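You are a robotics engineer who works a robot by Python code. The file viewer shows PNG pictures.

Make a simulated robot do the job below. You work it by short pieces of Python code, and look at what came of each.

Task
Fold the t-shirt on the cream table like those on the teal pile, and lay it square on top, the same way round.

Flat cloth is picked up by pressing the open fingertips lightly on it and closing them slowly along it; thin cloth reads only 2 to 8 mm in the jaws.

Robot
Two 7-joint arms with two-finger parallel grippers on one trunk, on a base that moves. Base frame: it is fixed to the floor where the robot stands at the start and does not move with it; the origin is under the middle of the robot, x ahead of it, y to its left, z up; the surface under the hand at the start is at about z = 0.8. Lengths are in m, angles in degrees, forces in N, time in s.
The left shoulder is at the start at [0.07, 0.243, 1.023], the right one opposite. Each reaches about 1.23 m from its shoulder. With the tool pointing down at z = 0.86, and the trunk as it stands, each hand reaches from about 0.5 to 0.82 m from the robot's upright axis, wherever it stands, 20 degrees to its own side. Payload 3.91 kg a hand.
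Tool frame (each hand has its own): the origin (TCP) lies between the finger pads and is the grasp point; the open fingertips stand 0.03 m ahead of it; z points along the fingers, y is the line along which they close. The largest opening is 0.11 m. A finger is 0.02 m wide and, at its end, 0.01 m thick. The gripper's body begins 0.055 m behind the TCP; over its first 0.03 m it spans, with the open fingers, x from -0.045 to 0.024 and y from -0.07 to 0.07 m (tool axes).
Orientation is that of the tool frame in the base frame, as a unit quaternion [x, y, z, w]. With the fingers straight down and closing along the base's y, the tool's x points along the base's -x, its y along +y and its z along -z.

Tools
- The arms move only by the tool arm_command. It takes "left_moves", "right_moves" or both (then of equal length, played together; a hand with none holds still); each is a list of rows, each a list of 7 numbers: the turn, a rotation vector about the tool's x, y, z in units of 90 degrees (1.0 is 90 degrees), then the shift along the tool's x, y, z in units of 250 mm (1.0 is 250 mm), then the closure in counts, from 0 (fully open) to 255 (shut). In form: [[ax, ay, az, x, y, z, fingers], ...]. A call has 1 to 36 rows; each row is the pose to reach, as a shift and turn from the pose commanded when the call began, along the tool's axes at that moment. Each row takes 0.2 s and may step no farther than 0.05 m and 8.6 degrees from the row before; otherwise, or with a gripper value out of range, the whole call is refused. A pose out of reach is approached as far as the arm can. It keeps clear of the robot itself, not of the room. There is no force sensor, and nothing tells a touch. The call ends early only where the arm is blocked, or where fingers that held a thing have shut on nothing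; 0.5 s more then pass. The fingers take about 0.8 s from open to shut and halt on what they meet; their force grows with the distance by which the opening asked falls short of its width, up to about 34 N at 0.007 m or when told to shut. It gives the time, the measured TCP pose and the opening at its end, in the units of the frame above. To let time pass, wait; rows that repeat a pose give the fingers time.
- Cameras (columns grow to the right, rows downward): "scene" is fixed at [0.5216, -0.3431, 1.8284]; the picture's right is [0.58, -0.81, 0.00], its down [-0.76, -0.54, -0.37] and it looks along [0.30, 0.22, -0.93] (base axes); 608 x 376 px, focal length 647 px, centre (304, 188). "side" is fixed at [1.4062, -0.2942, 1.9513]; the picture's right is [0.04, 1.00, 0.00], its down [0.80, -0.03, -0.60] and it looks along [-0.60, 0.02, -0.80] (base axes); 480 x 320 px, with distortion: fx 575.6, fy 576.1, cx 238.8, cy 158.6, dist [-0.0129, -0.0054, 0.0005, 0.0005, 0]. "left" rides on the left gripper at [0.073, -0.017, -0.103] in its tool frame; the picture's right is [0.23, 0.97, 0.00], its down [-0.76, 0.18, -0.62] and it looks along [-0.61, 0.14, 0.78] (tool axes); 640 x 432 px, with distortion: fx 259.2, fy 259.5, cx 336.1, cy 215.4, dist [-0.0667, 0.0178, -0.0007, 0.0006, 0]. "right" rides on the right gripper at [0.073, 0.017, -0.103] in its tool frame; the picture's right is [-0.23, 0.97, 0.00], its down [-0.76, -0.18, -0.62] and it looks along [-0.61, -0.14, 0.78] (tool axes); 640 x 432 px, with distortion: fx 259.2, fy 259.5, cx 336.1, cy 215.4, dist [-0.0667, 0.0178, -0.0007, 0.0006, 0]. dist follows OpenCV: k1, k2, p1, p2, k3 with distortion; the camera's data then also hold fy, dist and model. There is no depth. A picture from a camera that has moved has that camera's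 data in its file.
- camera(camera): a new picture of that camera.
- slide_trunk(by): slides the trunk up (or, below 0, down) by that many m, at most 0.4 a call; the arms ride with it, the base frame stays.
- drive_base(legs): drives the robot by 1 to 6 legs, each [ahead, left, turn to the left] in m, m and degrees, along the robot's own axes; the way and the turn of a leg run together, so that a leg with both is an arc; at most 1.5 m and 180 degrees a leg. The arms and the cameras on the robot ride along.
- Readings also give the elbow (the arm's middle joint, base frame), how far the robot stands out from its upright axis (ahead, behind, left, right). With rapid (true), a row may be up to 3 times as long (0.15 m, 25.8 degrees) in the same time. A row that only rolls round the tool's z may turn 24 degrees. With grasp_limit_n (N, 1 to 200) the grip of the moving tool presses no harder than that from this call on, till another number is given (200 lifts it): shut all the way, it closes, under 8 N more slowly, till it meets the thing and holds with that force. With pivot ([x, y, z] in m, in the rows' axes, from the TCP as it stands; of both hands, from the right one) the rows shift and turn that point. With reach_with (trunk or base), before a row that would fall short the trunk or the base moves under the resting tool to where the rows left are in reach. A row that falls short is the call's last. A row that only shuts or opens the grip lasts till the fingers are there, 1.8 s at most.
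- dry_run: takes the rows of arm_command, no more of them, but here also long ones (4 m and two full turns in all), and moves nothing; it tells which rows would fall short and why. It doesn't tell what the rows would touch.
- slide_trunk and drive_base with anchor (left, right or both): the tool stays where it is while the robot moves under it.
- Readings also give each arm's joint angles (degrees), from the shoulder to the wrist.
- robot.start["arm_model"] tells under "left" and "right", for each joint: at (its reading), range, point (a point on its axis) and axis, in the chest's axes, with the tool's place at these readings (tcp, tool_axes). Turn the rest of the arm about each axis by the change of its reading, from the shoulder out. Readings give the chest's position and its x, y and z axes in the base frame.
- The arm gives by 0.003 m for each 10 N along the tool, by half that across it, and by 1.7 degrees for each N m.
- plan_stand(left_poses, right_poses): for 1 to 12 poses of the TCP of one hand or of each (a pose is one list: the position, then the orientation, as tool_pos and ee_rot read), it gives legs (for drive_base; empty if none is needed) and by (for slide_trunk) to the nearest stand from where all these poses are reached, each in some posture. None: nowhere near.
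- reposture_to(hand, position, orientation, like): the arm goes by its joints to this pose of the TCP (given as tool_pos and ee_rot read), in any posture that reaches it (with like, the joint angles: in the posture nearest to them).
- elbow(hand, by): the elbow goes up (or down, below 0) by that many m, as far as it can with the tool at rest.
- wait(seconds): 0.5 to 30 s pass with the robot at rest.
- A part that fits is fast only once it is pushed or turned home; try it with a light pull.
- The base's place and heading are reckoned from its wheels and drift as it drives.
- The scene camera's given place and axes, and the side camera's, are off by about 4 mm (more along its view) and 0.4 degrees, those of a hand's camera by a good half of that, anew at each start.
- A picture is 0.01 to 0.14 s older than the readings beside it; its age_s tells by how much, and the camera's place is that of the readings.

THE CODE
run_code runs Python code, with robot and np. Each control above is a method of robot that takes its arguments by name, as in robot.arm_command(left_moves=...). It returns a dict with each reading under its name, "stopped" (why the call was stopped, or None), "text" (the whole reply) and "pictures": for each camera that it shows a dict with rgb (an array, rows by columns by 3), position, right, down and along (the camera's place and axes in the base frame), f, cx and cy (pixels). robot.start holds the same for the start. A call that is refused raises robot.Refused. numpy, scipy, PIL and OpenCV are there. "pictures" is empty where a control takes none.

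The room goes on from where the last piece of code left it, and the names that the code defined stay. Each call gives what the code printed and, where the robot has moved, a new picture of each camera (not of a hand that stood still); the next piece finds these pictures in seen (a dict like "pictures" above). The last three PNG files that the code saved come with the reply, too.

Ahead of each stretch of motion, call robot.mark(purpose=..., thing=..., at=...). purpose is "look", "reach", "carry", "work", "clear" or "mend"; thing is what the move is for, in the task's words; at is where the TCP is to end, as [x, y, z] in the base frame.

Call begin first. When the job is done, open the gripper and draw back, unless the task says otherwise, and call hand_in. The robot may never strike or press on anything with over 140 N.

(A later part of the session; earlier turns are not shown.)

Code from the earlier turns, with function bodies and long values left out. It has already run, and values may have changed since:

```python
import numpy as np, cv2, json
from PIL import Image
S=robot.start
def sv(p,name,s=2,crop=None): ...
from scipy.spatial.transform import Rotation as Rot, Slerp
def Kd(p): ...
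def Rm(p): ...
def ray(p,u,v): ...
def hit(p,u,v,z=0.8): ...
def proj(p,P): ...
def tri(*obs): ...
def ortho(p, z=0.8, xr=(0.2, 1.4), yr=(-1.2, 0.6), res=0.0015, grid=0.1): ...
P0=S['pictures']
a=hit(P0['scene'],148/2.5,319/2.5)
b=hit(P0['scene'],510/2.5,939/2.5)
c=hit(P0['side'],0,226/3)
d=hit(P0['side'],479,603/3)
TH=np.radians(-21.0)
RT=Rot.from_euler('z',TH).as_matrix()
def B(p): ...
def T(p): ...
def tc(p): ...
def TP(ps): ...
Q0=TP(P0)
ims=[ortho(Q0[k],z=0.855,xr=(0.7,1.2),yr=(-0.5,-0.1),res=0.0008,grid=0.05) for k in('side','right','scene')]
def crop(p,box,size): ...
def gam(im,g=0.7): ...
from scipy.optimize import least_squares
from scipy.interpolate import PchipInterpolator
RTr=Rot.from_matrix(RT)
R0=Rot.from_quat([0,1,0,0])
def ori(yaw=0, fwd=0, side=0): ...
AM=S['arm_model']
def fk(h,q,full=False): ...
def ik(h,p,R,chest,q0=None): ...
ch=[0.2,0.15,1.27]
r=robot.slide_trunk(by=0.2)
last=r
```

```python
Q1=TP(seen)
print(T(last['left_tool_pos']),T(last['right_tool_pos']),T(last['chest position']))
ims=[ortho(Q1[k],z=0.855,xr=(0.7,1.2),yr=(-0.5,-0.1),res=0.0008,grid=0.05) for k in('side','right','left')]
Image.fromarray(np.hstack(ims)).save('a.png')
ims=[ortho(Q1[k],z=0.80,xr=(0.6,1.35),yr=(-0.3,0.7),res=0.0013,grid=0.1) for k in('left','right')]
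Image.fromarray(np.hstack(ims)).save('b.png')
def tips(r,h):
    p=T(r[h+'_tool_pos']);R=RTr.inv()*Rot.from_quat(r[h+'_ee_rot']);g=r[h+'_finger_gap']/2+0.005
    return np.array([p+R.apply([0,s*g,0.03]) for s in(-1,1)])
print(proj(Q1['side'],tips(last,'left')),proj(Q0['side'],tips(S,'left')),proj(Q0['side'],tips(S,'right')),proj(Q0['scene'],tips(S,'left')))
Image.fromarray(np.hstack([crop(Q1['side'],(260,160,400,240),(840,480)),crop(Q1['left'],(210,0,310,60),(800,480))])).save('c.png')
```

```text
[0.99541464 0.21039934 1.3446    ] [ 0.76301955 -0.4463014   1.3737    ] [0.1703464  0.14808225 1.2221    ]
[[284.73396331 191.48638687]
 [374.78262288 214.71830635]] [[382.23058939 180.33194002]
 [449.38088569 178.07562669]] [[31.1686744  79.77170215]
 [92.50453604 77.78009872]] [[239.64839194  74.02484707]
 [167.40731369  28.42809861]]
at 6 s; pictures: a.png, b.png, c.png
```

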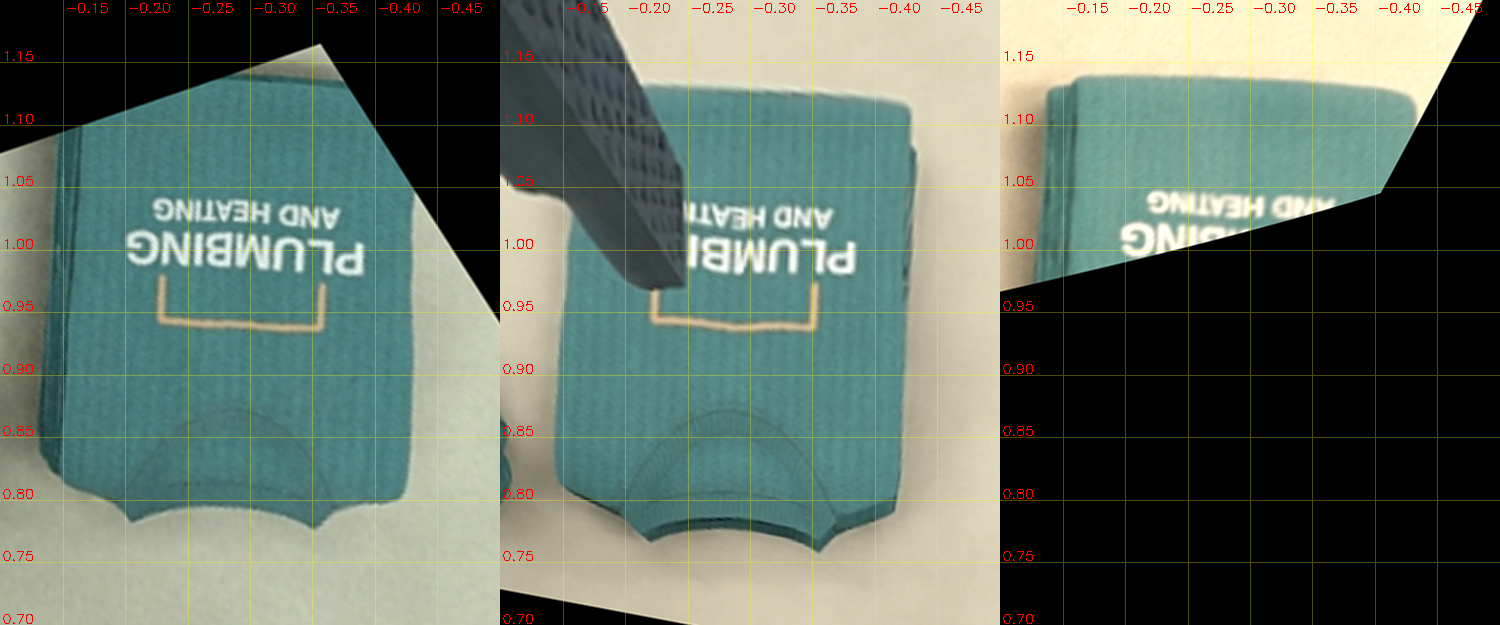

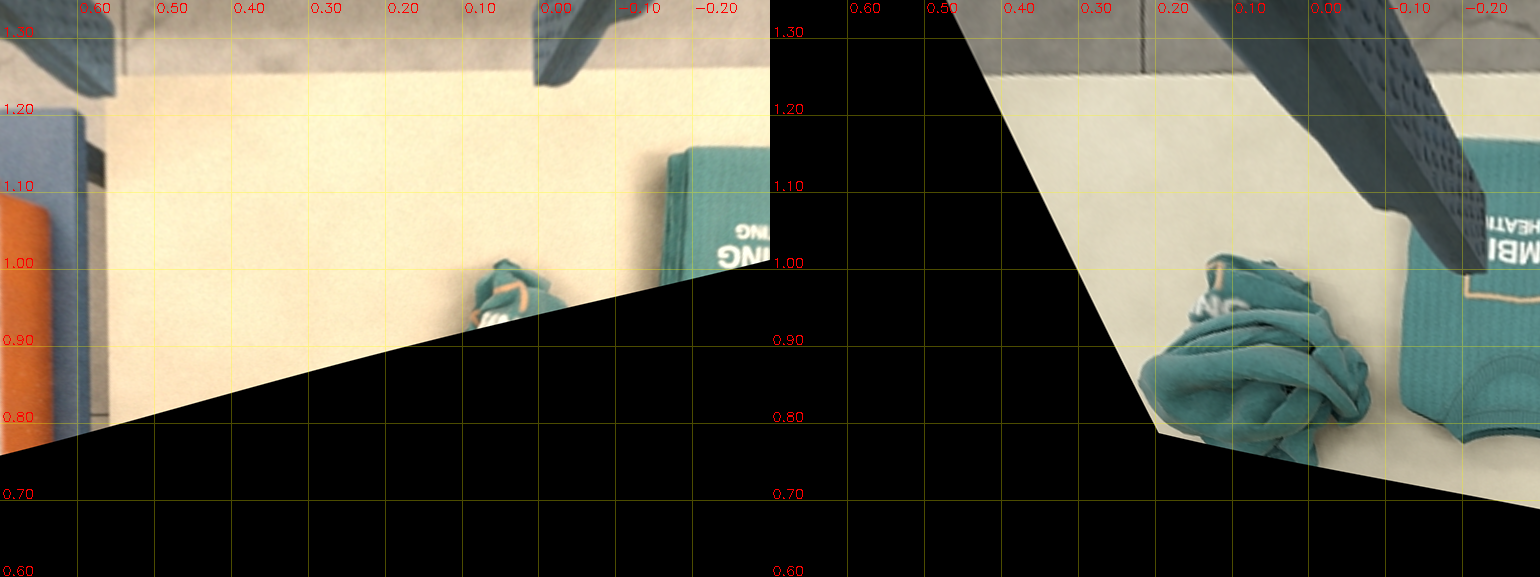

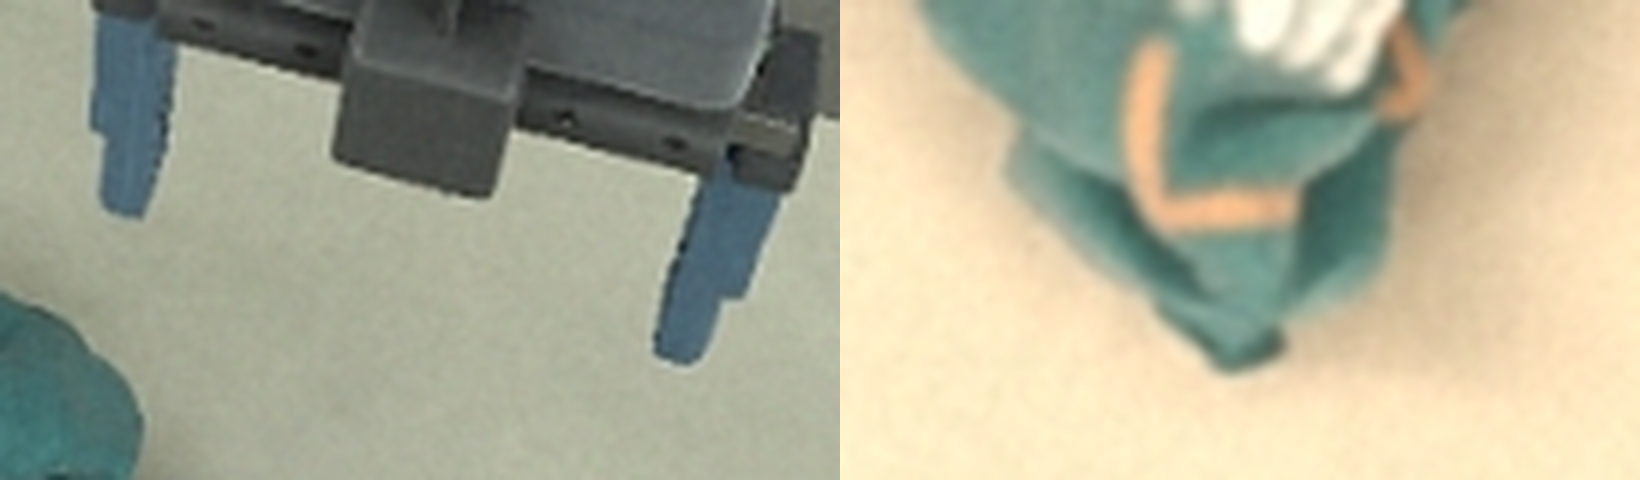

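```python
CM={};ST={}
def meas(r,h): return T(r[h+'_tool_pos']),RTr.inv()*Rot.from_quat(r[h+'_ee_rot'])
def sync(r,h,guess=None):
    p,R=meas(r,h);CM[h]=(p,R)
    g0=guess if guess is not None else ST[h][3:6]
    s=least_squares(lambda a:(ori(*a)*R.inv()).as_rotvec(),np.array(g0,float)+1e-3,x_scale=50).x
    gap=ST[h][6] if h in ST else r[h+'_finger_gap']
    ST[h]=np.r_[p,s,gap]
sync(last,'left',[0,0,0]);sync(last,'right',[0,0,0])
def mkrows(h,states):
    p0,Rc=CM[h];rows=[]
    for s in states:
        rv=(Rc.inv()*ori(*s[3:6])).as_rotvec()
        if rows:
            pv=np.array(rows[-1][:3])*np.pi/2;n=np.linalg.norm(rv)
            if n>1e-6:
                alt=rv-2*np.pi*rv/n
                if np.linalg.norm(alt-pv)<np.linalg.norm(rv-pv): rv=alt
        rows.append([*(rv/(np.pi/2)),*(Rc.inv().apply(s[:3]-p0)/0.25),float(np.clip(round(255*(1-s[6]/0.11)),0,255))])
    return [[float(x) for x in r] for r in rows]
def fill(h,W):
    out=[ST[h].copy()]
    for w in W:
        w=list(w)+[None]*(7-len(w))
        out.append(np.array([o if x is None else x for x,o in zip(w,out[-1])],float))
    return np.array(out)
def plan(L=None,R=None,step=0.04,ang=7.5,lin=False,ease=True):
    W={h:fill(h,w) for h,w in(('left',L),('right',R)) if w}
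    n=len(next(iter(W.values())))
    def cost(a,b): return max(np.linalg.norm(b[:3]-a[:3])/step,np.degrees((ori(*b[3:6])*ori(*a[3:6]).inv()).magnitude())/ang,abs(b[6]-a[6])/0.03)
    d=[max(max(cost(w[i],w[i+1]) for w in W.values()),0.05) for i in range(n-1)]
    t=np.r_[0,np.cumsum(d)]
    F={h:(PchipInterpolator(t,w) if not lin else (lambda x,w=w:np.array([np.interp(x,t,w[:,k]) for k in range(7)]).T)) for h,w in W.items()}
    tt=np.linspace(0,t[-1],300);D={h:f(tt) for h,f in F.items()}
    c=np.r_[0,np.cumsum([max(cost(D[h][i],D[h][i+1]) for h in D)+1e-9 for i in range(299)])]
    N=int(np.ceil(c[-1]+(1.0 if ease else 0)));N=max(N,1)
    wts=np.ones(N)
    if ease and N>2: wts[0]=wts[-1]=0.5
    cs=np.cumsum(wts)/wts.sum()*c[-1]
    return {h:f(np.interp(cs,c,tt)) for h,f in F.items()}
def rep(r):
    for h in('left','right'):
        p,R=meas(r,h)
        print(h,p.round(4),'err',((p-CM[h][0])*1000).round(1),round(np.degrees((R*CM[h][1].inv()).magnitude()),1),'gap',r[h+'_finger_gap'],'q',np.round(r[h+'_joint angles']).astype(int).tolist(),'elb',T(r[h+'_elbow']).round(2))
    print('t',r['time_s'],'stopped',r['stopped'],'chest',T(r['chest position']).round(3))
def play(P,quiet=False,**kw):
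    global last
    n=len(next(iter(P.values())));k=int(np.ceil(n/36));m=int(np.ceil(n/k))
    for i in range(0,n,m):
        r=robot.arm_command(**{h+'_moves':mkrows(h,s[i:i+m]) for h,s in P.items()},**kw);last=r
        for h,s in P.items():
            e=np.array(s[i:i+m][-1],float);ST[h]=e;CM[h]=(e[:3].copy(),ori(*e[3:6]))
        bad=any(np.linalg.norm(meas(r,h)[0]-CM[h][0])>0.015 for h in P)
        if r['stopped'] or bad:
            print(r['text']);rep(r)
            for h in P: sync(r,h)
            raise RuntimeError('stopped/short')
    if not quiet: rep(r)
    return r
def dry(P):
    n=len(next(iter(P.values())));idx=np.unique(np.linspace(0,n-1,min(n,30)).round().astype(int))
    t=robot.dry_run(**{h+'_moves':mkrows(h,np.array(s)[idx]) for h,s in P.items()})['text']
    return t
def go(L=None,R=None,step=0.04,ang=7.5,lin=False,ease=True,quiet=False,check=True,**kw):
    P=plan(L,R,step,ang,lin,ease)
    if check:
        t=dry(P)
        if 'every row is in reach' not in t: raise RuntimeError(t)
    return play(P,quiet,**kw)
def grip(L=None,R=None,n=5,dz=0.0,quiet=False,**kw):
    P={}
    for h,g in(('left',L),('right',R)):
        if g is None: continue
        s=np.tile(ST[h],(n,1));s[:,6]=np.linspace(ST[h][6],g,n+1)[1:];s[:,2]+=np.linspace(0,dz,n+1)[1:];P[h]=s
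    return play(P,quiet,**kw)
def mark(purpose,at,thing='t-shirt'): robot.mark(purpose=purpose,thing=thing,at=B(at[:3]).round(3).tolist())
print(ST)
mark('reach',[1.0,0.045,0.84])
go(L=[[1.04,0.06,0.98,165,0,0,0.06]],ang=8.3)
```

```text
{'left': array([ 0.99541464,  0.21039934,  1.3446    ,  1.1898416 , -0.15656735,
        0.20286724,  0.11      ]), 'right': array([ 0.76301955, -0.4463014 ,  1.3737    ,  1.30275523, -0.04433621,
        0.22491582,  0.11      ])}
left [1.0391 0.0611 0.9823] err [-0.9  1.1  2.3] 0.2 gap 0.0609 q [110, 4, -128, 75, -58, 62, 40] elb [0.74 0.42 1.39]
right [ 0.7625 -0.4458  1.3747] err [-0.5  0.5  1. ] 0.2 gap 0.11 q [164, 74, -138, 102, -69, 111, -156] elb [ 0.32 -0.6   1.38]
t 11.2 stopped None chest [0.171 0.147 1.222]
at 11 s; pictures: scene, left, side
```

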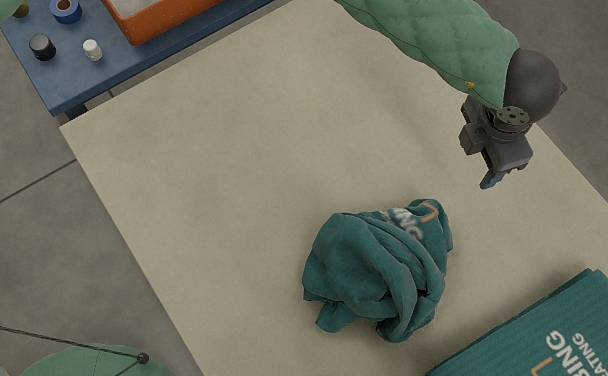

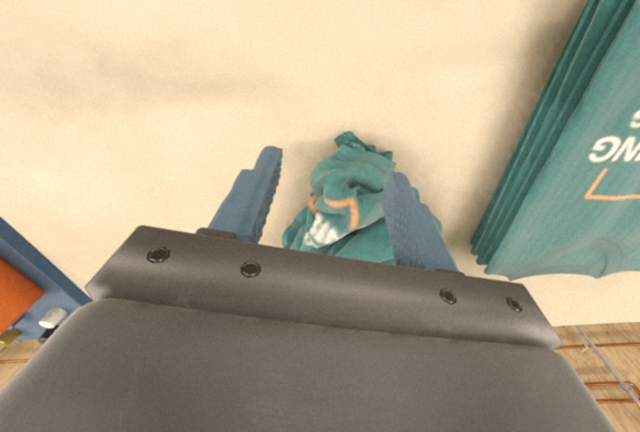

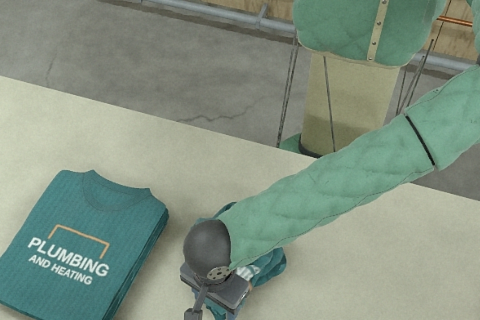

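```python
Q2=TP(seen)
sv(gam(Q2['left']['rgb'],0.9),'a.png',8,(270,115,420,265))
print(tri((Q2['left'],348,132),(Q1['left'],259,46)))
for uv in [(348,132),(335,140),(392,153),(355,150),(355,165)]:
    print(uv,hit(Q2['left'],*uv,0.81).round(3),hit(Q2['left'],*uv,0.83).round(3))
print(tri((Q2['left'],353,203),(Q1['left'],250,26.5),(Q0['side'],223.5,287)))
```

```text
(array([1.0111, 0.0494, 0.8127]), [0.0001, 0.0001])
(348, 132) [1.01  0.049 0.81 ] [1.018 0.05  0.83 ]
(335, 140) [1.001 0.064 0.81 ] [1.01  0.063 0.83 ]
(392, 153) [ 0.984 -0.001  0.81 ] [0.993 0.003 0.83 ]
(355, 150) [0.989 0.041 0.81 ] [0.998 0.043 0.83 ]
(355, 165) [0.97  0.041 0.81 ] [0.98  0.043 0.83 ]
(array([0.9733, 0.0477, 0.8911]), [0.0004, 0.0012, 0.0016])
at 11 s; pictures: a.png
```

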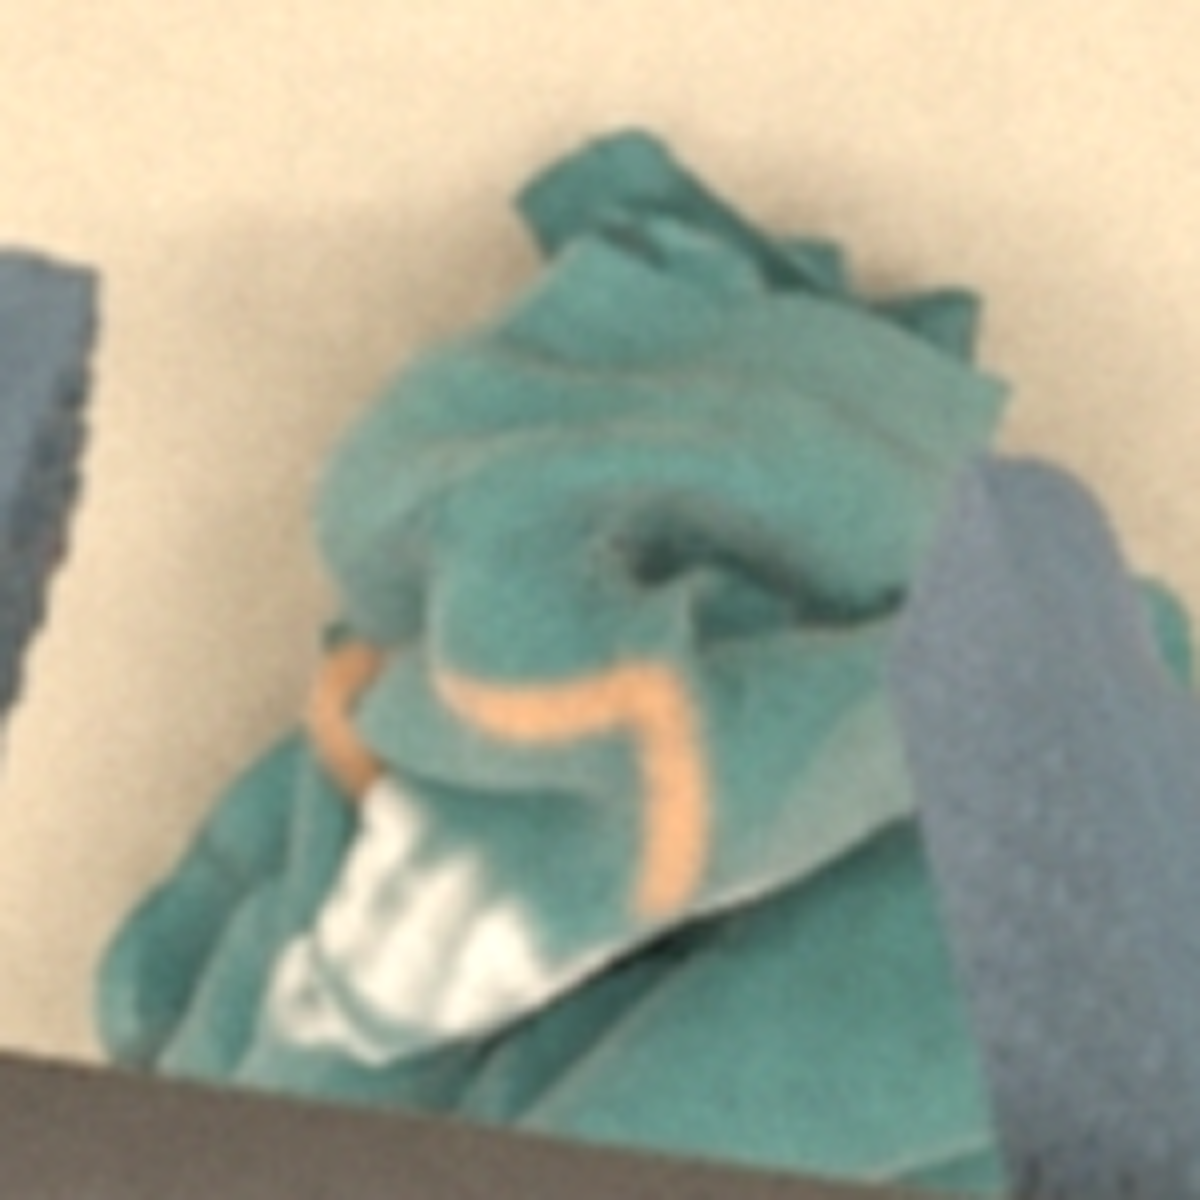

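```python
def zoom(p,c,half,size=600,pts=None,g=0.8,line=None):
    x0,y0=c[0]-half,c[1]-half;s=size/(2*half)
    M=np.array([[s,0,-x0*s],[0,s,-y0*s]],float)
    im=cv2.warpAffine(gam(p['rgb'],g),M,(size,size),flags=cv2.INTER_CUBIC)
    st=10 if half<=50 else (20 if half<=110 else 50)
    for x in range(int(np.ceil(x0/st)*st),int(x0+2*half),st):
        X=int((x-x0)*s);cv2.line(im,(X,0),(X,8),(255,0,0),1);cv2.putText(im,str(x),(X-12,20),0,0.4,(255,0,0),1)
    for y in range(int(np.ceil(y0/st)*st),int(y0+2*half),st):
        Y=int((y-y0)*s);cv2.line(im,(0,Y),(8,Y),(255,0,0),1);cv2.putText(im,str(y),(10,Y+4),0,0.4,(255,0,0),1)
    if pts is not None:
        for i,uv in enumerate(proj(p,pts)):
            q=(int((uv[0]-x0)*s),int((uv[1]-y0)*s));cv2.circle(im,q,3,(255,0,255),-1);cv2.putText(im,str(i),(q[0]+4,q[1]-4),0,0.45,(255,0,255),1)
    return im
def views(ps,C,rad,name='a.png',size=600,pts=None,cols=None):
    ims=[]
    for p in ps:
        c=proj(p,C)[0];dd=(np.array(C)-p['position'])@p['along']
        ims.append(zoom(p,c,rad*p['f']/dd,size,pts))
    cols=cols or len(ims)
    while len(ims)%cols: ims.append(np.zeros_like(ims[0]))
    Image.fromarray(np.vstack([np.hstack(ims[i:i+cols]) for i in range(0,len(ims),cols)])).save(name)
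pts=np.array([hit(Q2['left'],395.5,162.5,z) for z in(0.81,0.83,0.85)]);print(pts)
views([Q2['left'],Q0['side'],Q1['scene'],Q1['right'],Q1['left'],Q0['left']],[0.96,0.02,0.84],0.09,size=520,pts=pts,cols=3)
```

```text
[[ 0.97170887 -0.00629909  0.81      ]
 [ 0.98199461 -0.00150148  0.83      ]
 [ 0.99228035  0.00329614  0.85      ]]
at 11 s; pictures: a.png
```

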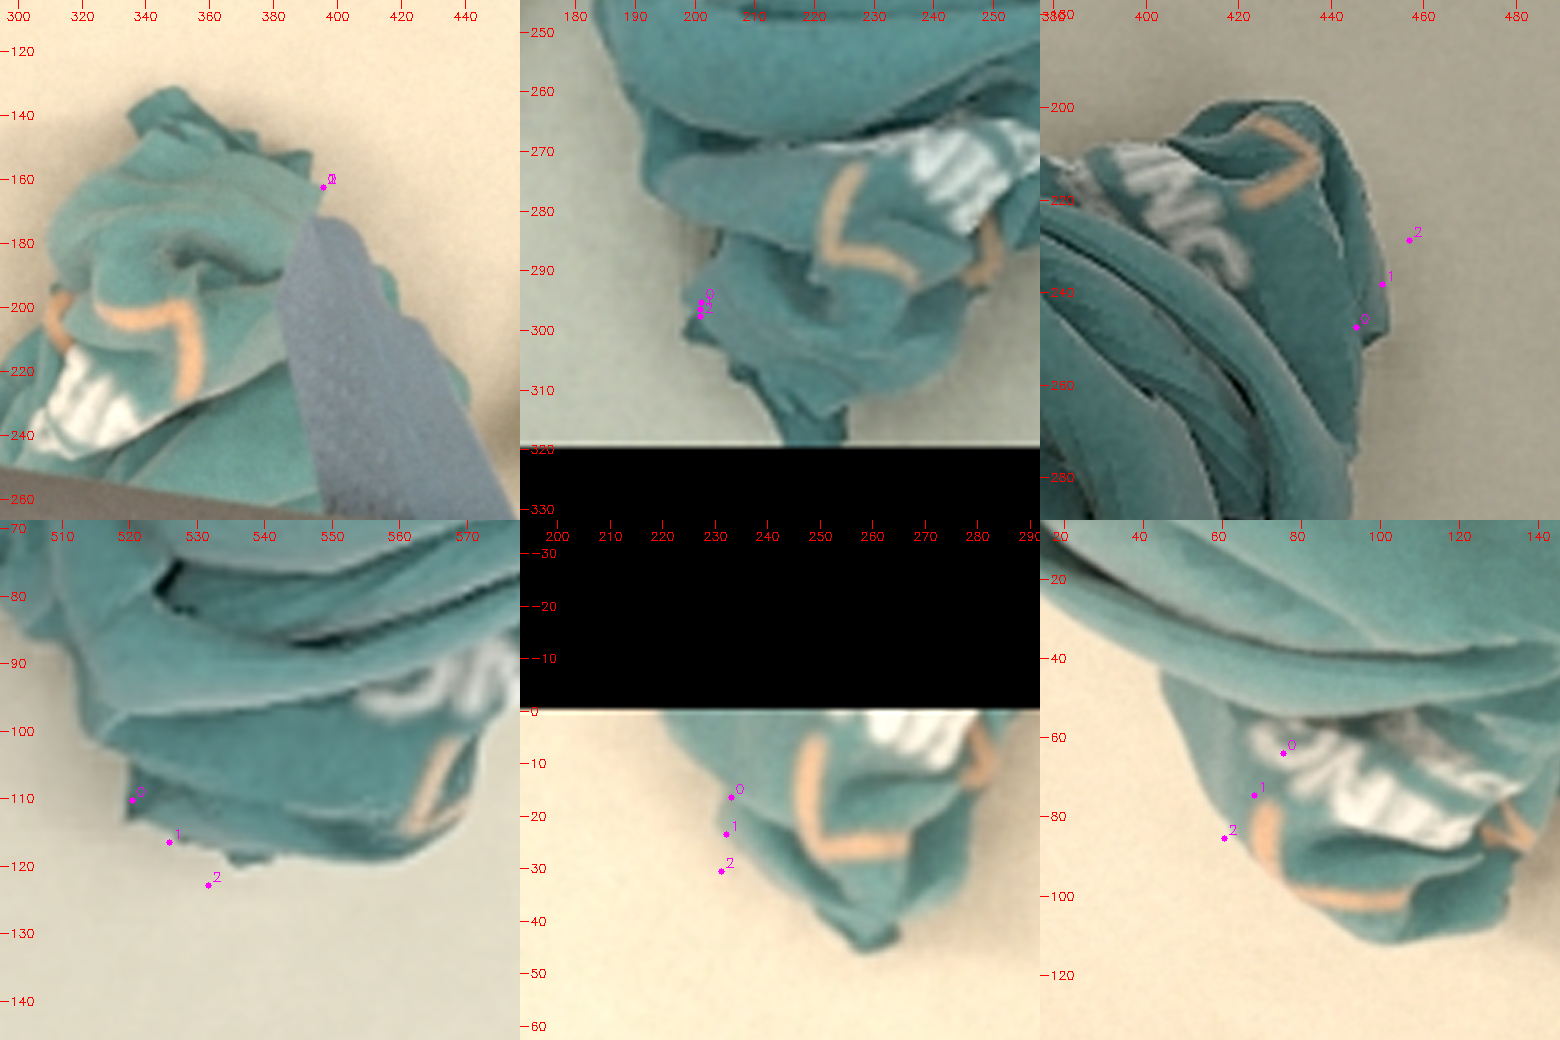

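```python
def tipw(p,yaw,fwd=0,side=0,gap=None,back=0.0):
    z=ori(yaw,fwd,side).apply([0,0,1]);return [*(np.array(p,float)-(0.03+back)*z),yaw,fwd,side,gap]
w=tipw([0.996,0.046,0.805],172,-20,0,0.06)
mark('reach',w)
go(L=[tipw([0.996,0.046,0.805],172,-20,0,0.06,0.06),w],step=0.03)
g1=tc(robot.camera(camera='left')['pictures']['left'])
grip(L=0.0,n=6)
sv(g1,'a.png',2)
```

```text
left [1.0058 0.0463 0.8351] err [-0.5  0.3  1.9] 0.2 gap 0.0609 q [95, 1, -125, 63, -52, 74, 39] elb [0.77 0.39 1.25]
right [ 0.7628 -0.4458  1.3745] err [-0.2  0.5  0.8] 0.1 gap 0.11 q [165, 74, -138, 102, -69, 111, -156] elb [ 0.32 -0.6   1.38]
t 13.1 stopped None chest [0.171 0.146 1.222]
left [1.0052 0.0461 0.8357] err [-1.   0.1  2.5] 0.2 gap 0.0073 q [94, 1, -125, 63, -52, 75, 39] elb [0.77 0.39 1.24]
right [ 0.7628 -0.446   1.3744] err [-0.2  0.3  0.7] 0.1 gap 0.11 q [164, 74, -138, 102, -69, 111, -156] elb [ 0.32 -0.6   1.38]
t 25.2 stopped None chest [0.171 0.146 1.222]
at 25 s; pictures: scene, left, side, a.png
```

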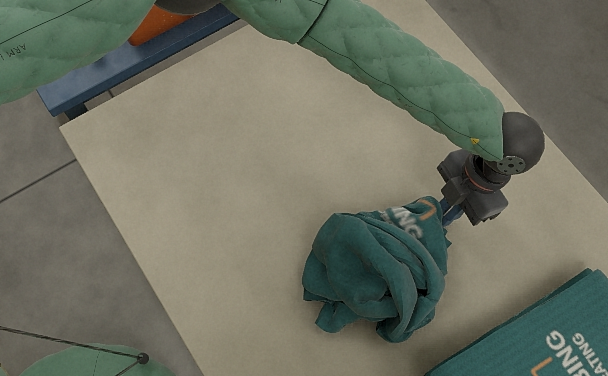

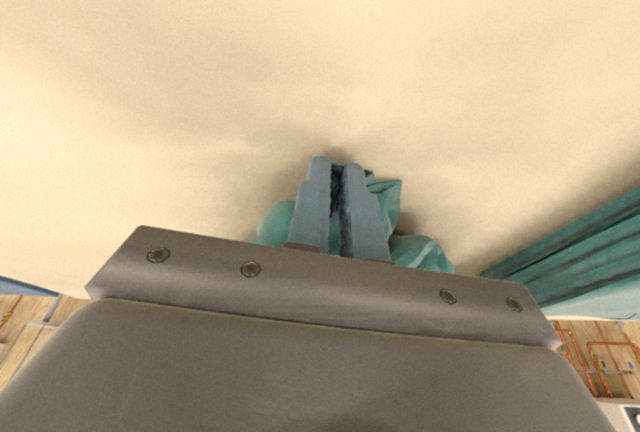

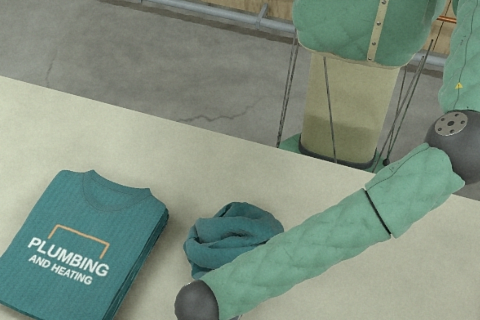

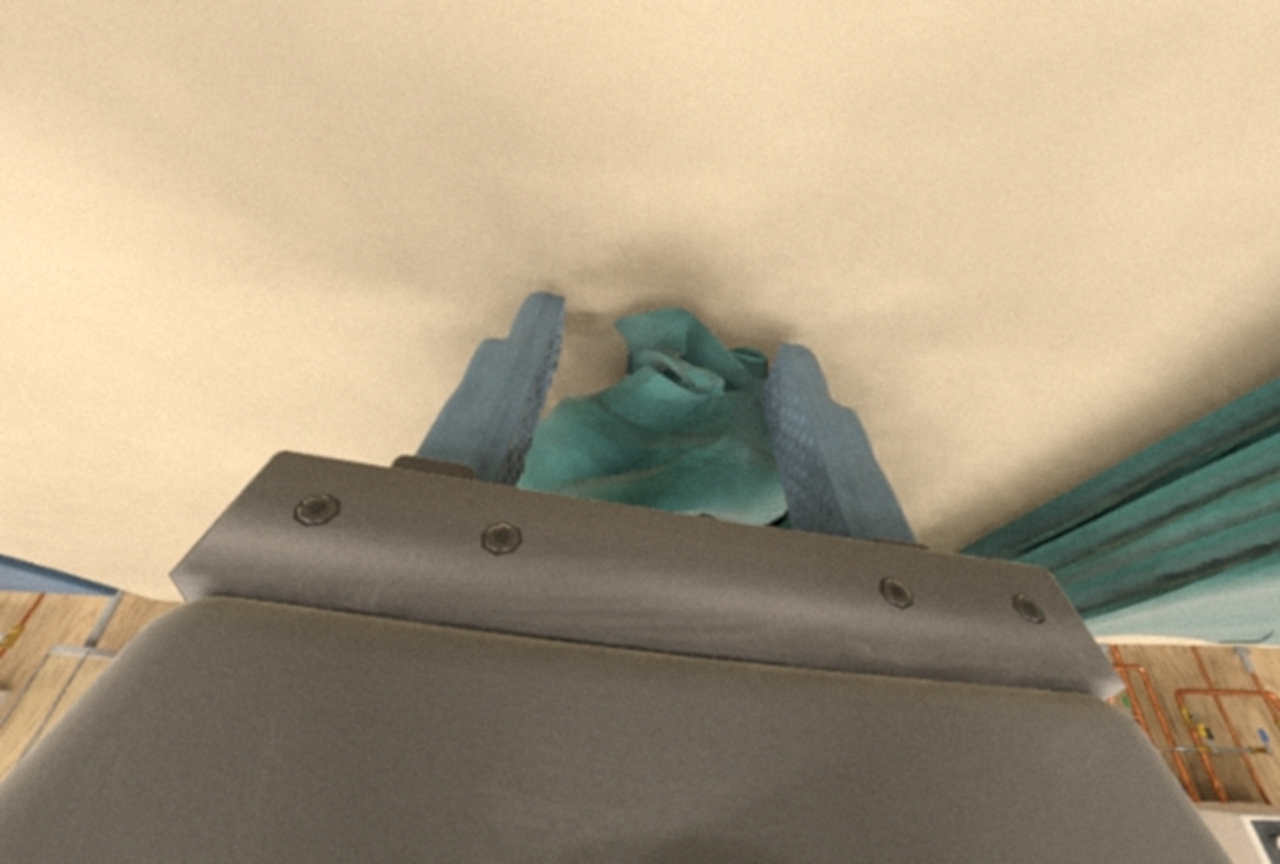

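```python
mark('work',[0.92,0.22,1.6])
go(L=[[1.02,0.12,0.97,165,-10,0],[0.97,0.19,1.25,140,0,0],[0.92,0.22,1.60,110,10,-10]],
   R=[[0.79,-0.42,1.39,-18,0,10],[0.84,-0.34,1.42,-52,0,36],[0.90,-0.22,1.45,-90,0,75,0.07]],step=0.035)
```

```text
left [0.9177 0.2221 1.6028] err [-2.3  2.1  2.8] 0.2 gap 0.0042 q [138, 25, -100, 75, -53, 97, -18] elb [0.57 0.6  1.59]
right [ 0.8971 -0.2181  1.4524] err [-2.9  1.9  2.4] 0.3 gap 0.07 q [136, 66, -119, 92, -4, 70, -71] elb [ 0.43 -0.57  1.39]
t 31.4 stopped None chest [0.17  0.149 1.222]
at 32 s; pictures: scene, right, left, side
```

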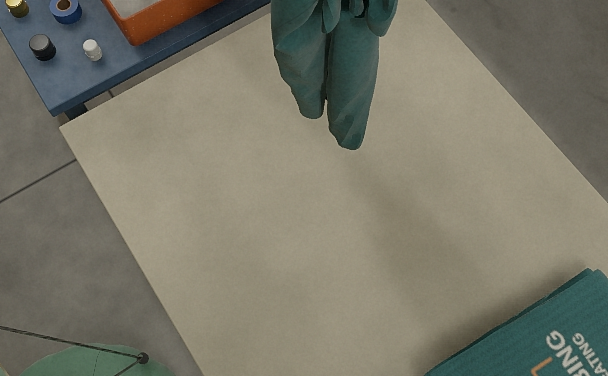

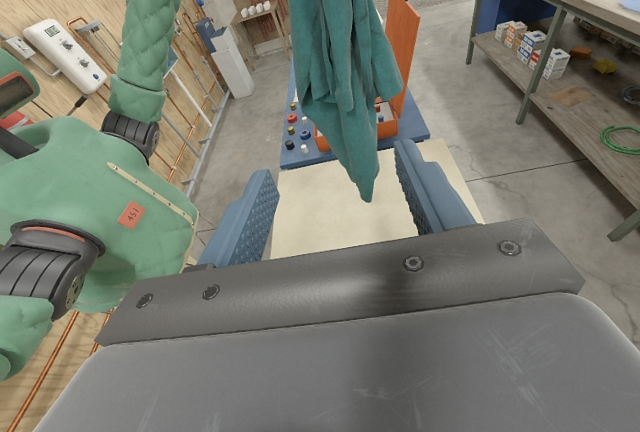

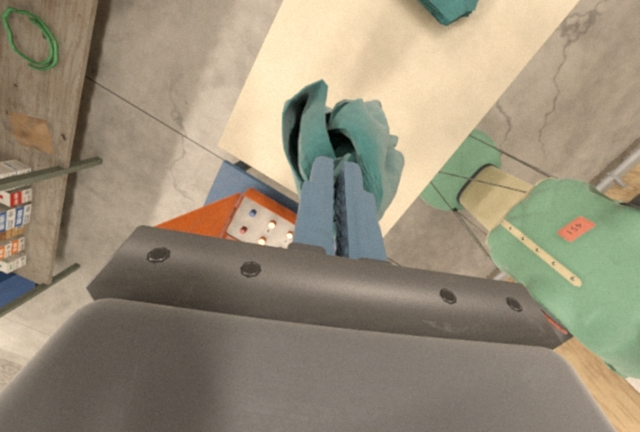

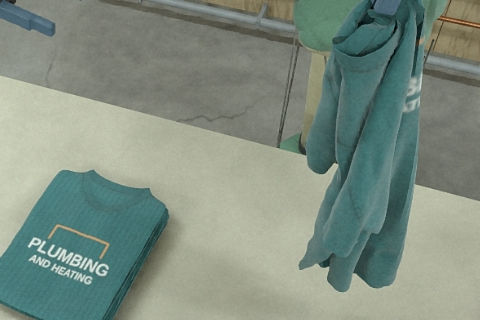

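```python
def snap(*names):
    return {n:tc(robot.camera(camera=n)['pictures'][n]) for n in (names or ('scene','side','left','right'))}
Q3=snap()
Image.fromarray(zoom(Q3['side'],(365,150),150,1100,g=0.9)).save('a.png')
Image.fromarray(zoom(Q3['right'],(345,105),105,1100,g=0.8)).save('b.png')
Image.fromarray(np.hstack([zoom(Q3['scene'],(335,78),78,750,g=0.7),zoom(Q3['left'],(342,150),80,750,g=0.9)])).save('c.png')
print(tri((Q3['scene'],353,149),(Q3['right'],367,201),(Q3['side'],300,267)))
```

```text
(array([0.9056, 0.1809, 0.9475]), [0.006, 0.0076, 0.0048])
at 34 s; pictures: a.png, b.png, c.png
```

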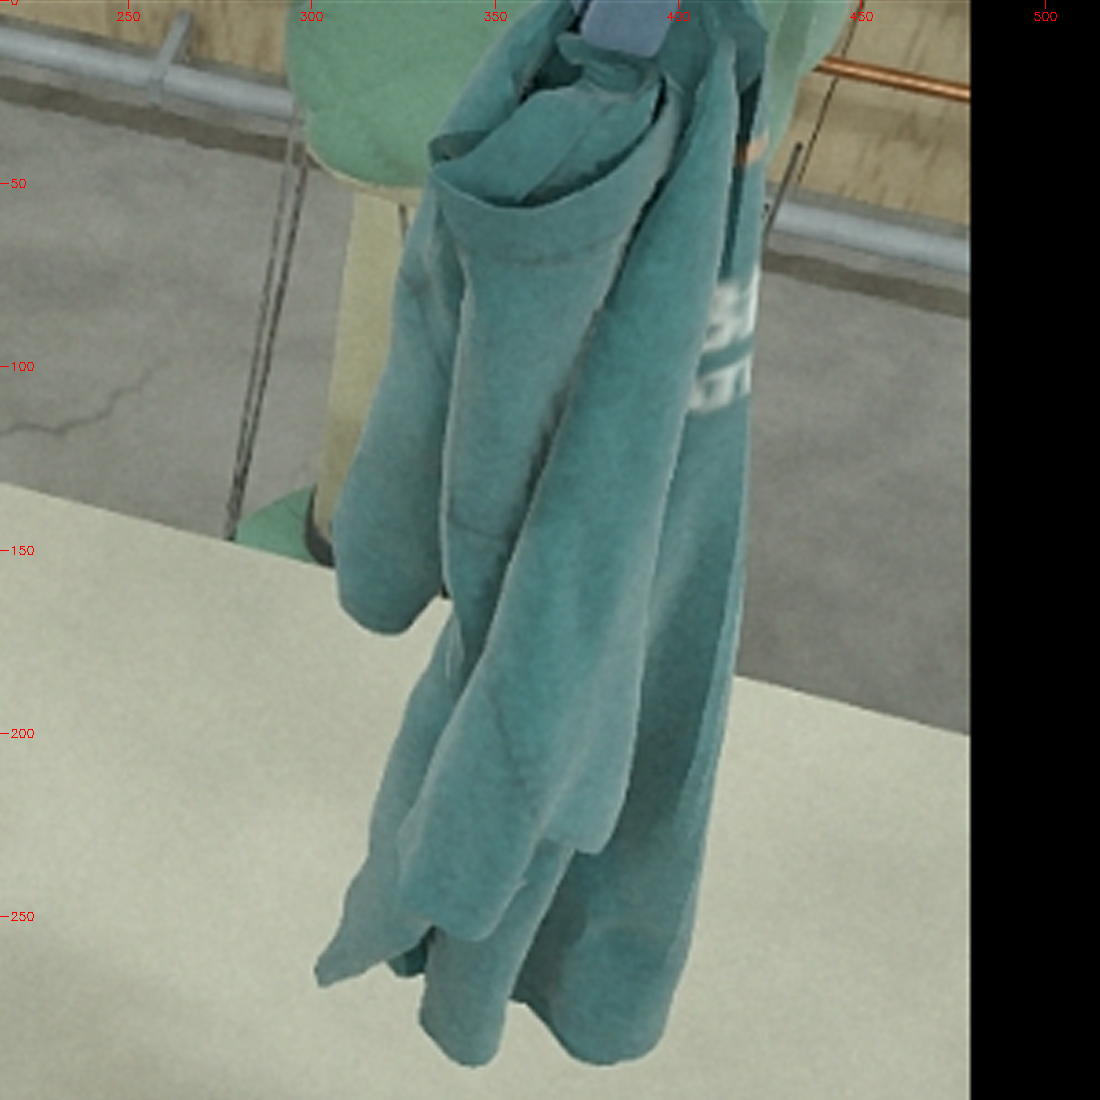

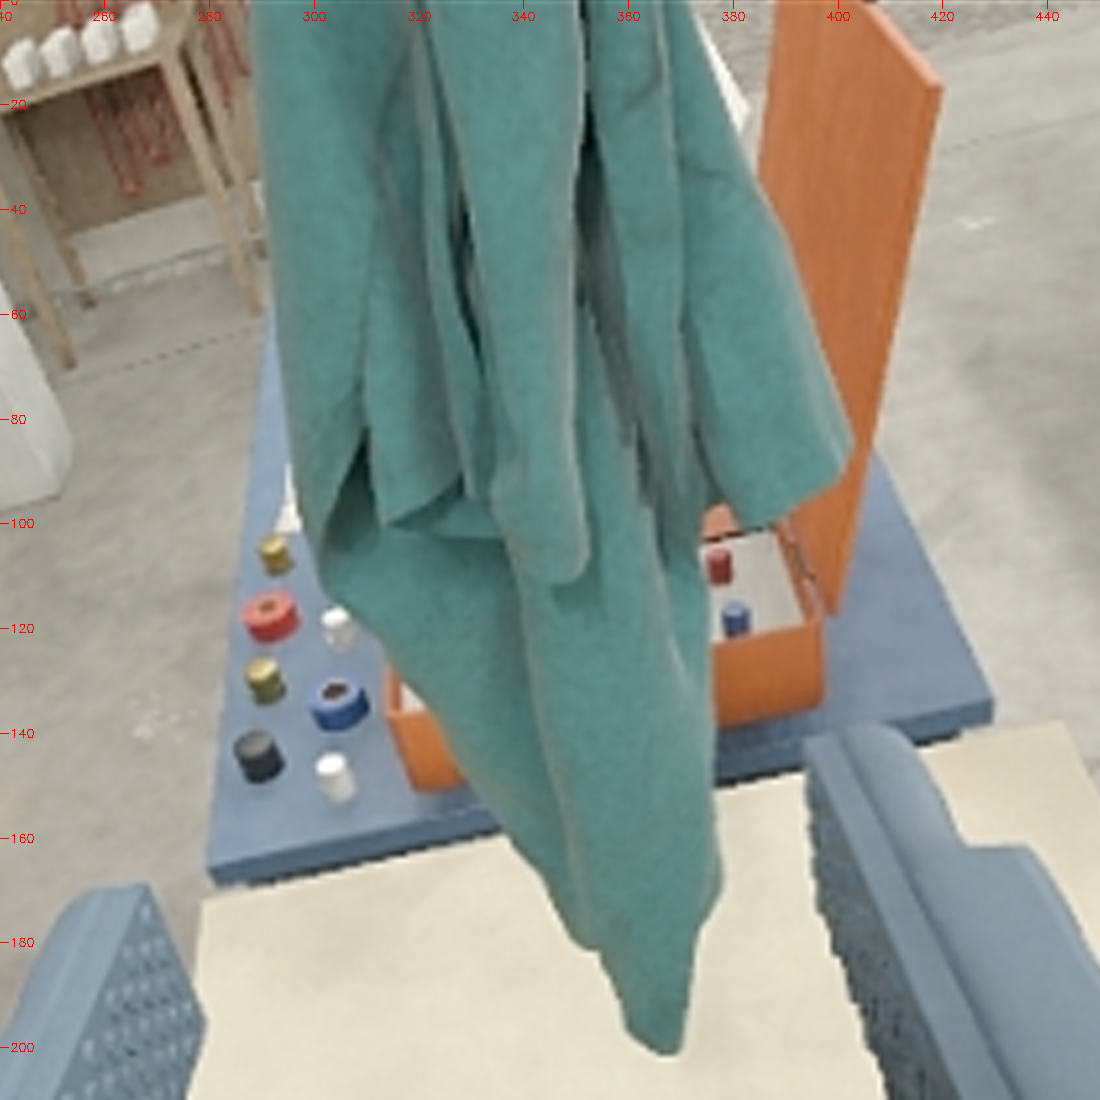

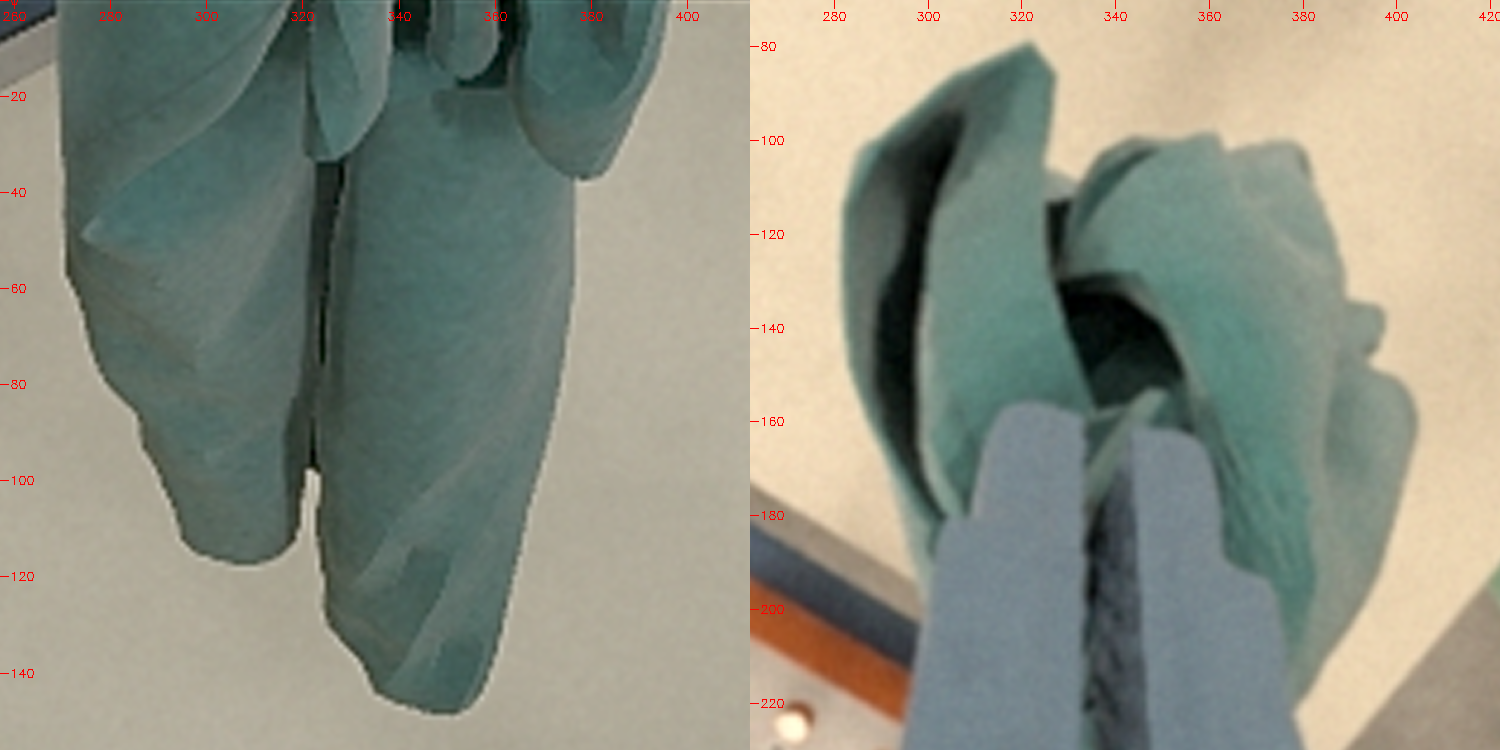

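```python
print('neck pt',tri((Q3['side'],333,43),(Q3['left'],322,80)))
print('sh tip',tri((Q3['side'],338,141),(Q3['right'],366,14)))
print('sleeve flap',tri((Q3['side'],348,255),(Q3['right'],401,90)))
print('sleeve a',tri((Q3['side'],320,172),(Q3['right'],303,114)),tri((Q3['side'],320,172),(Q3['right'],348,111)),tri((Q3['scene'],378,37),(Q3['right'],348,111),(Q3['side'],320,172)))
print('hem',tri((Q3['scene'],308,117),(Q3['right'],352,181)))
print(tips(last,'left'))
```

```text
neck pt (array([0.9582, 0.1784, 1.5483]), [0.0025, 0.0025])
sh tip (array([0.9625, 0.2031, 1.4048]), [0.0018, 0.0018])
sleeve flap (array([1.0206, 0.2514, 1.2354]), [0.0029, 0.0029])
sleeve a (array([0.8426, 0.1874, 1.2386]), [0.0428, 0.0428]) (array([0.9026, 0.1835, 1.2518]), [0.0017, 0.0017]) (array([0.9023, 0.1756, 1.2498]), [0.012, 0.007, 0.0073])
hem (array([0.8676, 0.2429, 0.9855]), [0.003, 0.003])
[[0.92945622 0.2195011  1.57444   ]
 [0.91625145 0.21449272 1.57296002]]
at 34 s; pictures: none, as the robot has not moved
```

```python
mark('reach',tipw([0.958,0.225,1.41],-90,0,85),'t-shirt shoulder')
go(R=[tipw([0.958,0.225,1.41],-90,0,85,0.045,0.11)],step=0.04)
Q4=snap()
Image.fromarray(zoom(Q4['right'],(335,120),120,1000,g=0.8,pts=[[0.9625,0.2031,1.4048]])).save('a.png')
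```

```text
left [0.9176 0.2227 1.602 ] err [-2.4  2.7  2. ] 0.2 gap 0.0042 q [138, 25, -100, 75, -53, 97, -18] elb [0.56 0.6  1.59]
right [0.9557 0.0875 1.4241] err [-2.3  2.   1.9] 0.3 gap 0.044 q [122, 47, -110, 98, 12, 42, -82] elb [ 0.59 -0.45  1.42]
t 37.4 stopped None chest [0.172 0.151 1.222]
at 38 s; pictures: scene, right, side, a.png
```

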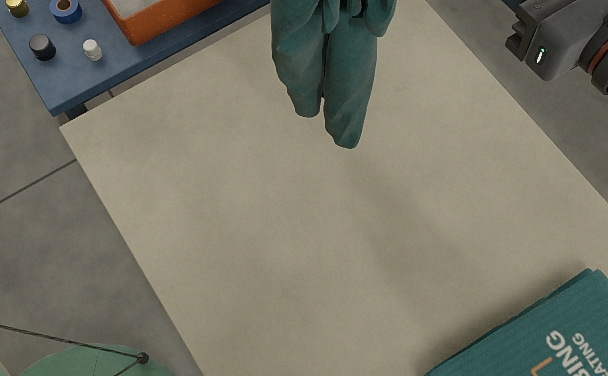

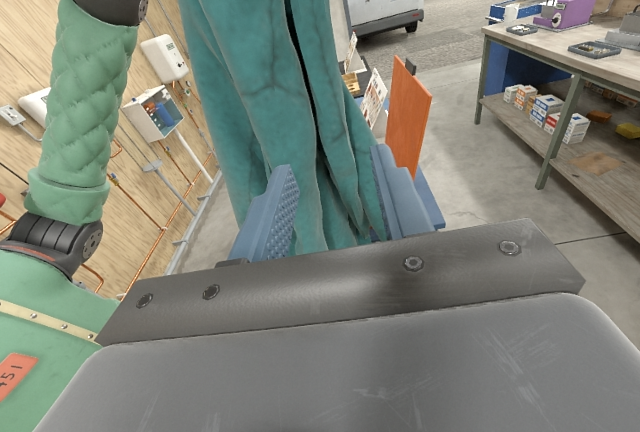

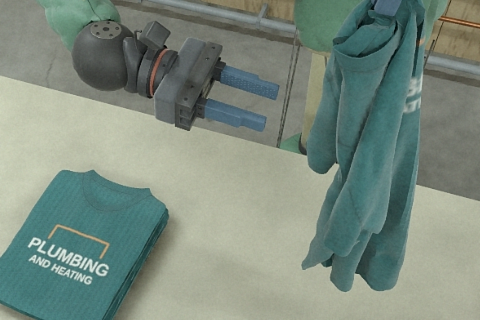

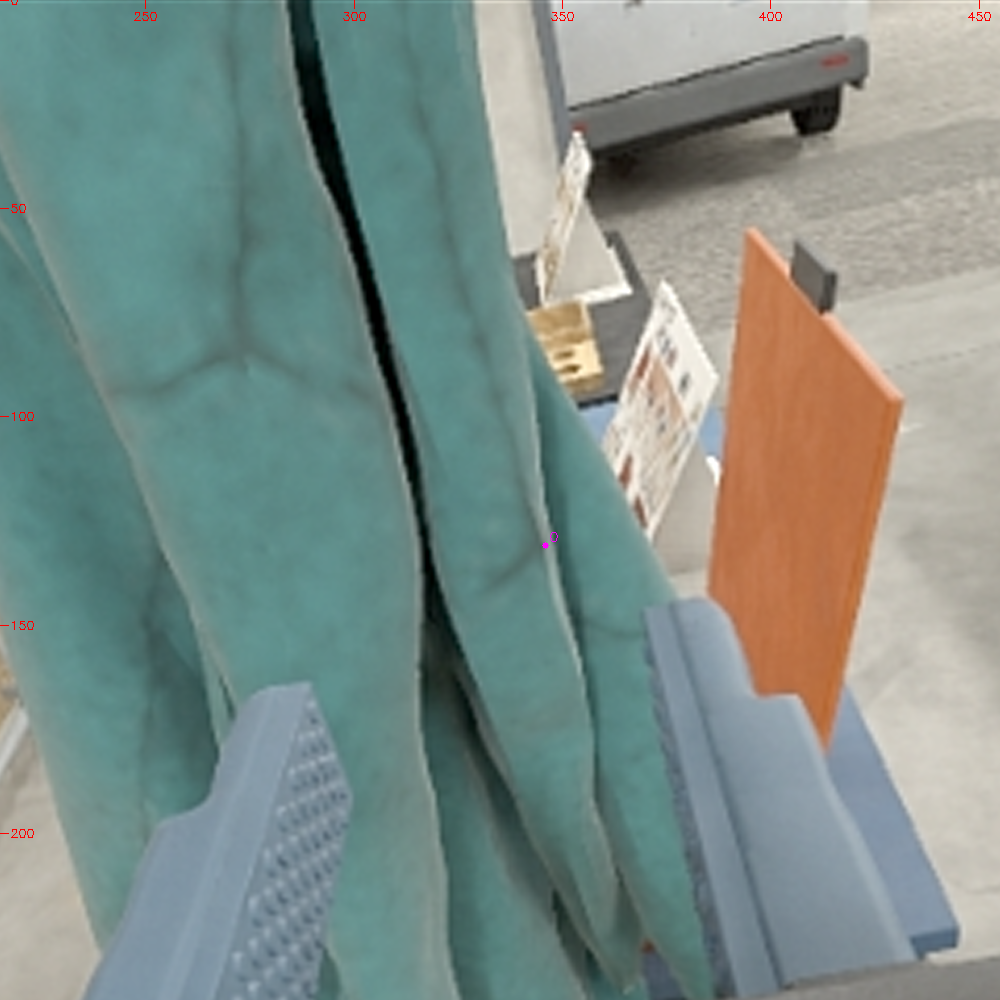

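```python
print(tri((Q4['right'],344,130),(Q3['right'],366,14),(Q4['side'],338,141)),tri((Q4['right'],273,85),(Q4['side'],323,76)))
go(R=[tipw([0.966,0.185,1.410],-90,0,85,0.038),tipw([0.959,0.220,1.406],-90,0,85,0.036)],step=0.025)
g=snap('right','side')
grip(R=0.0,n=1)
Q5=snap()
Image.fromarray(np.hstack([zoom(g['right'],(335,150),90,700),zoom(Q5['right'],(335,150),90,700)])).save('a.png')
Image.fromarray(np.hstack([zoom(g['side'],(340,130),70,700),zoom(Q5['side'],(340,130),70,700)])).save('b.png')
```

```text
(array([0.962 , 0.2032, 1.4051]), [0.0012, 0.0012, 0.0024]) (array([0.9247, 0.1668, 1.4647]), [0.0009, 0.0009])
left [0.9175 0.2229 1.602 ] err [-2.5  2.9  2. ] 0.2 gap 0.0042 q [138, 25, -100, 75, -53, 97, -18] elb [0.57 0.6  1.59]
right [0.9568 0.1924 1.4097] err [-2.2  2.3  1.1] 0.3 gap 0.035 q [119, 39, -107, 97, 14, 34, -84] elb [ 0.64 -0.39  1.43]
t 42.9 stopped None chest [0.172 0.152 1.222]
left [0.9175 0.2228 1.602 ] err [-2.5  2.8  2. ] 0.2 gap 0.0042 q [138, 25, -100, 75, -53, 97, -18] elb [0.57 0.6  1.59]
right [0.9568 0.1924 1.4104] err [-2.2  2.3  1.8] 0.4 gap 0.0024 q [119, 39, -107, 97, 14, 34, -84] elb [ 0.64 -0.39  1.43]
t 44.0 stopped None chest [0.172 0.152 1.222]
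at 45 s; pictures: scene, right, side, a.png, b.png
```

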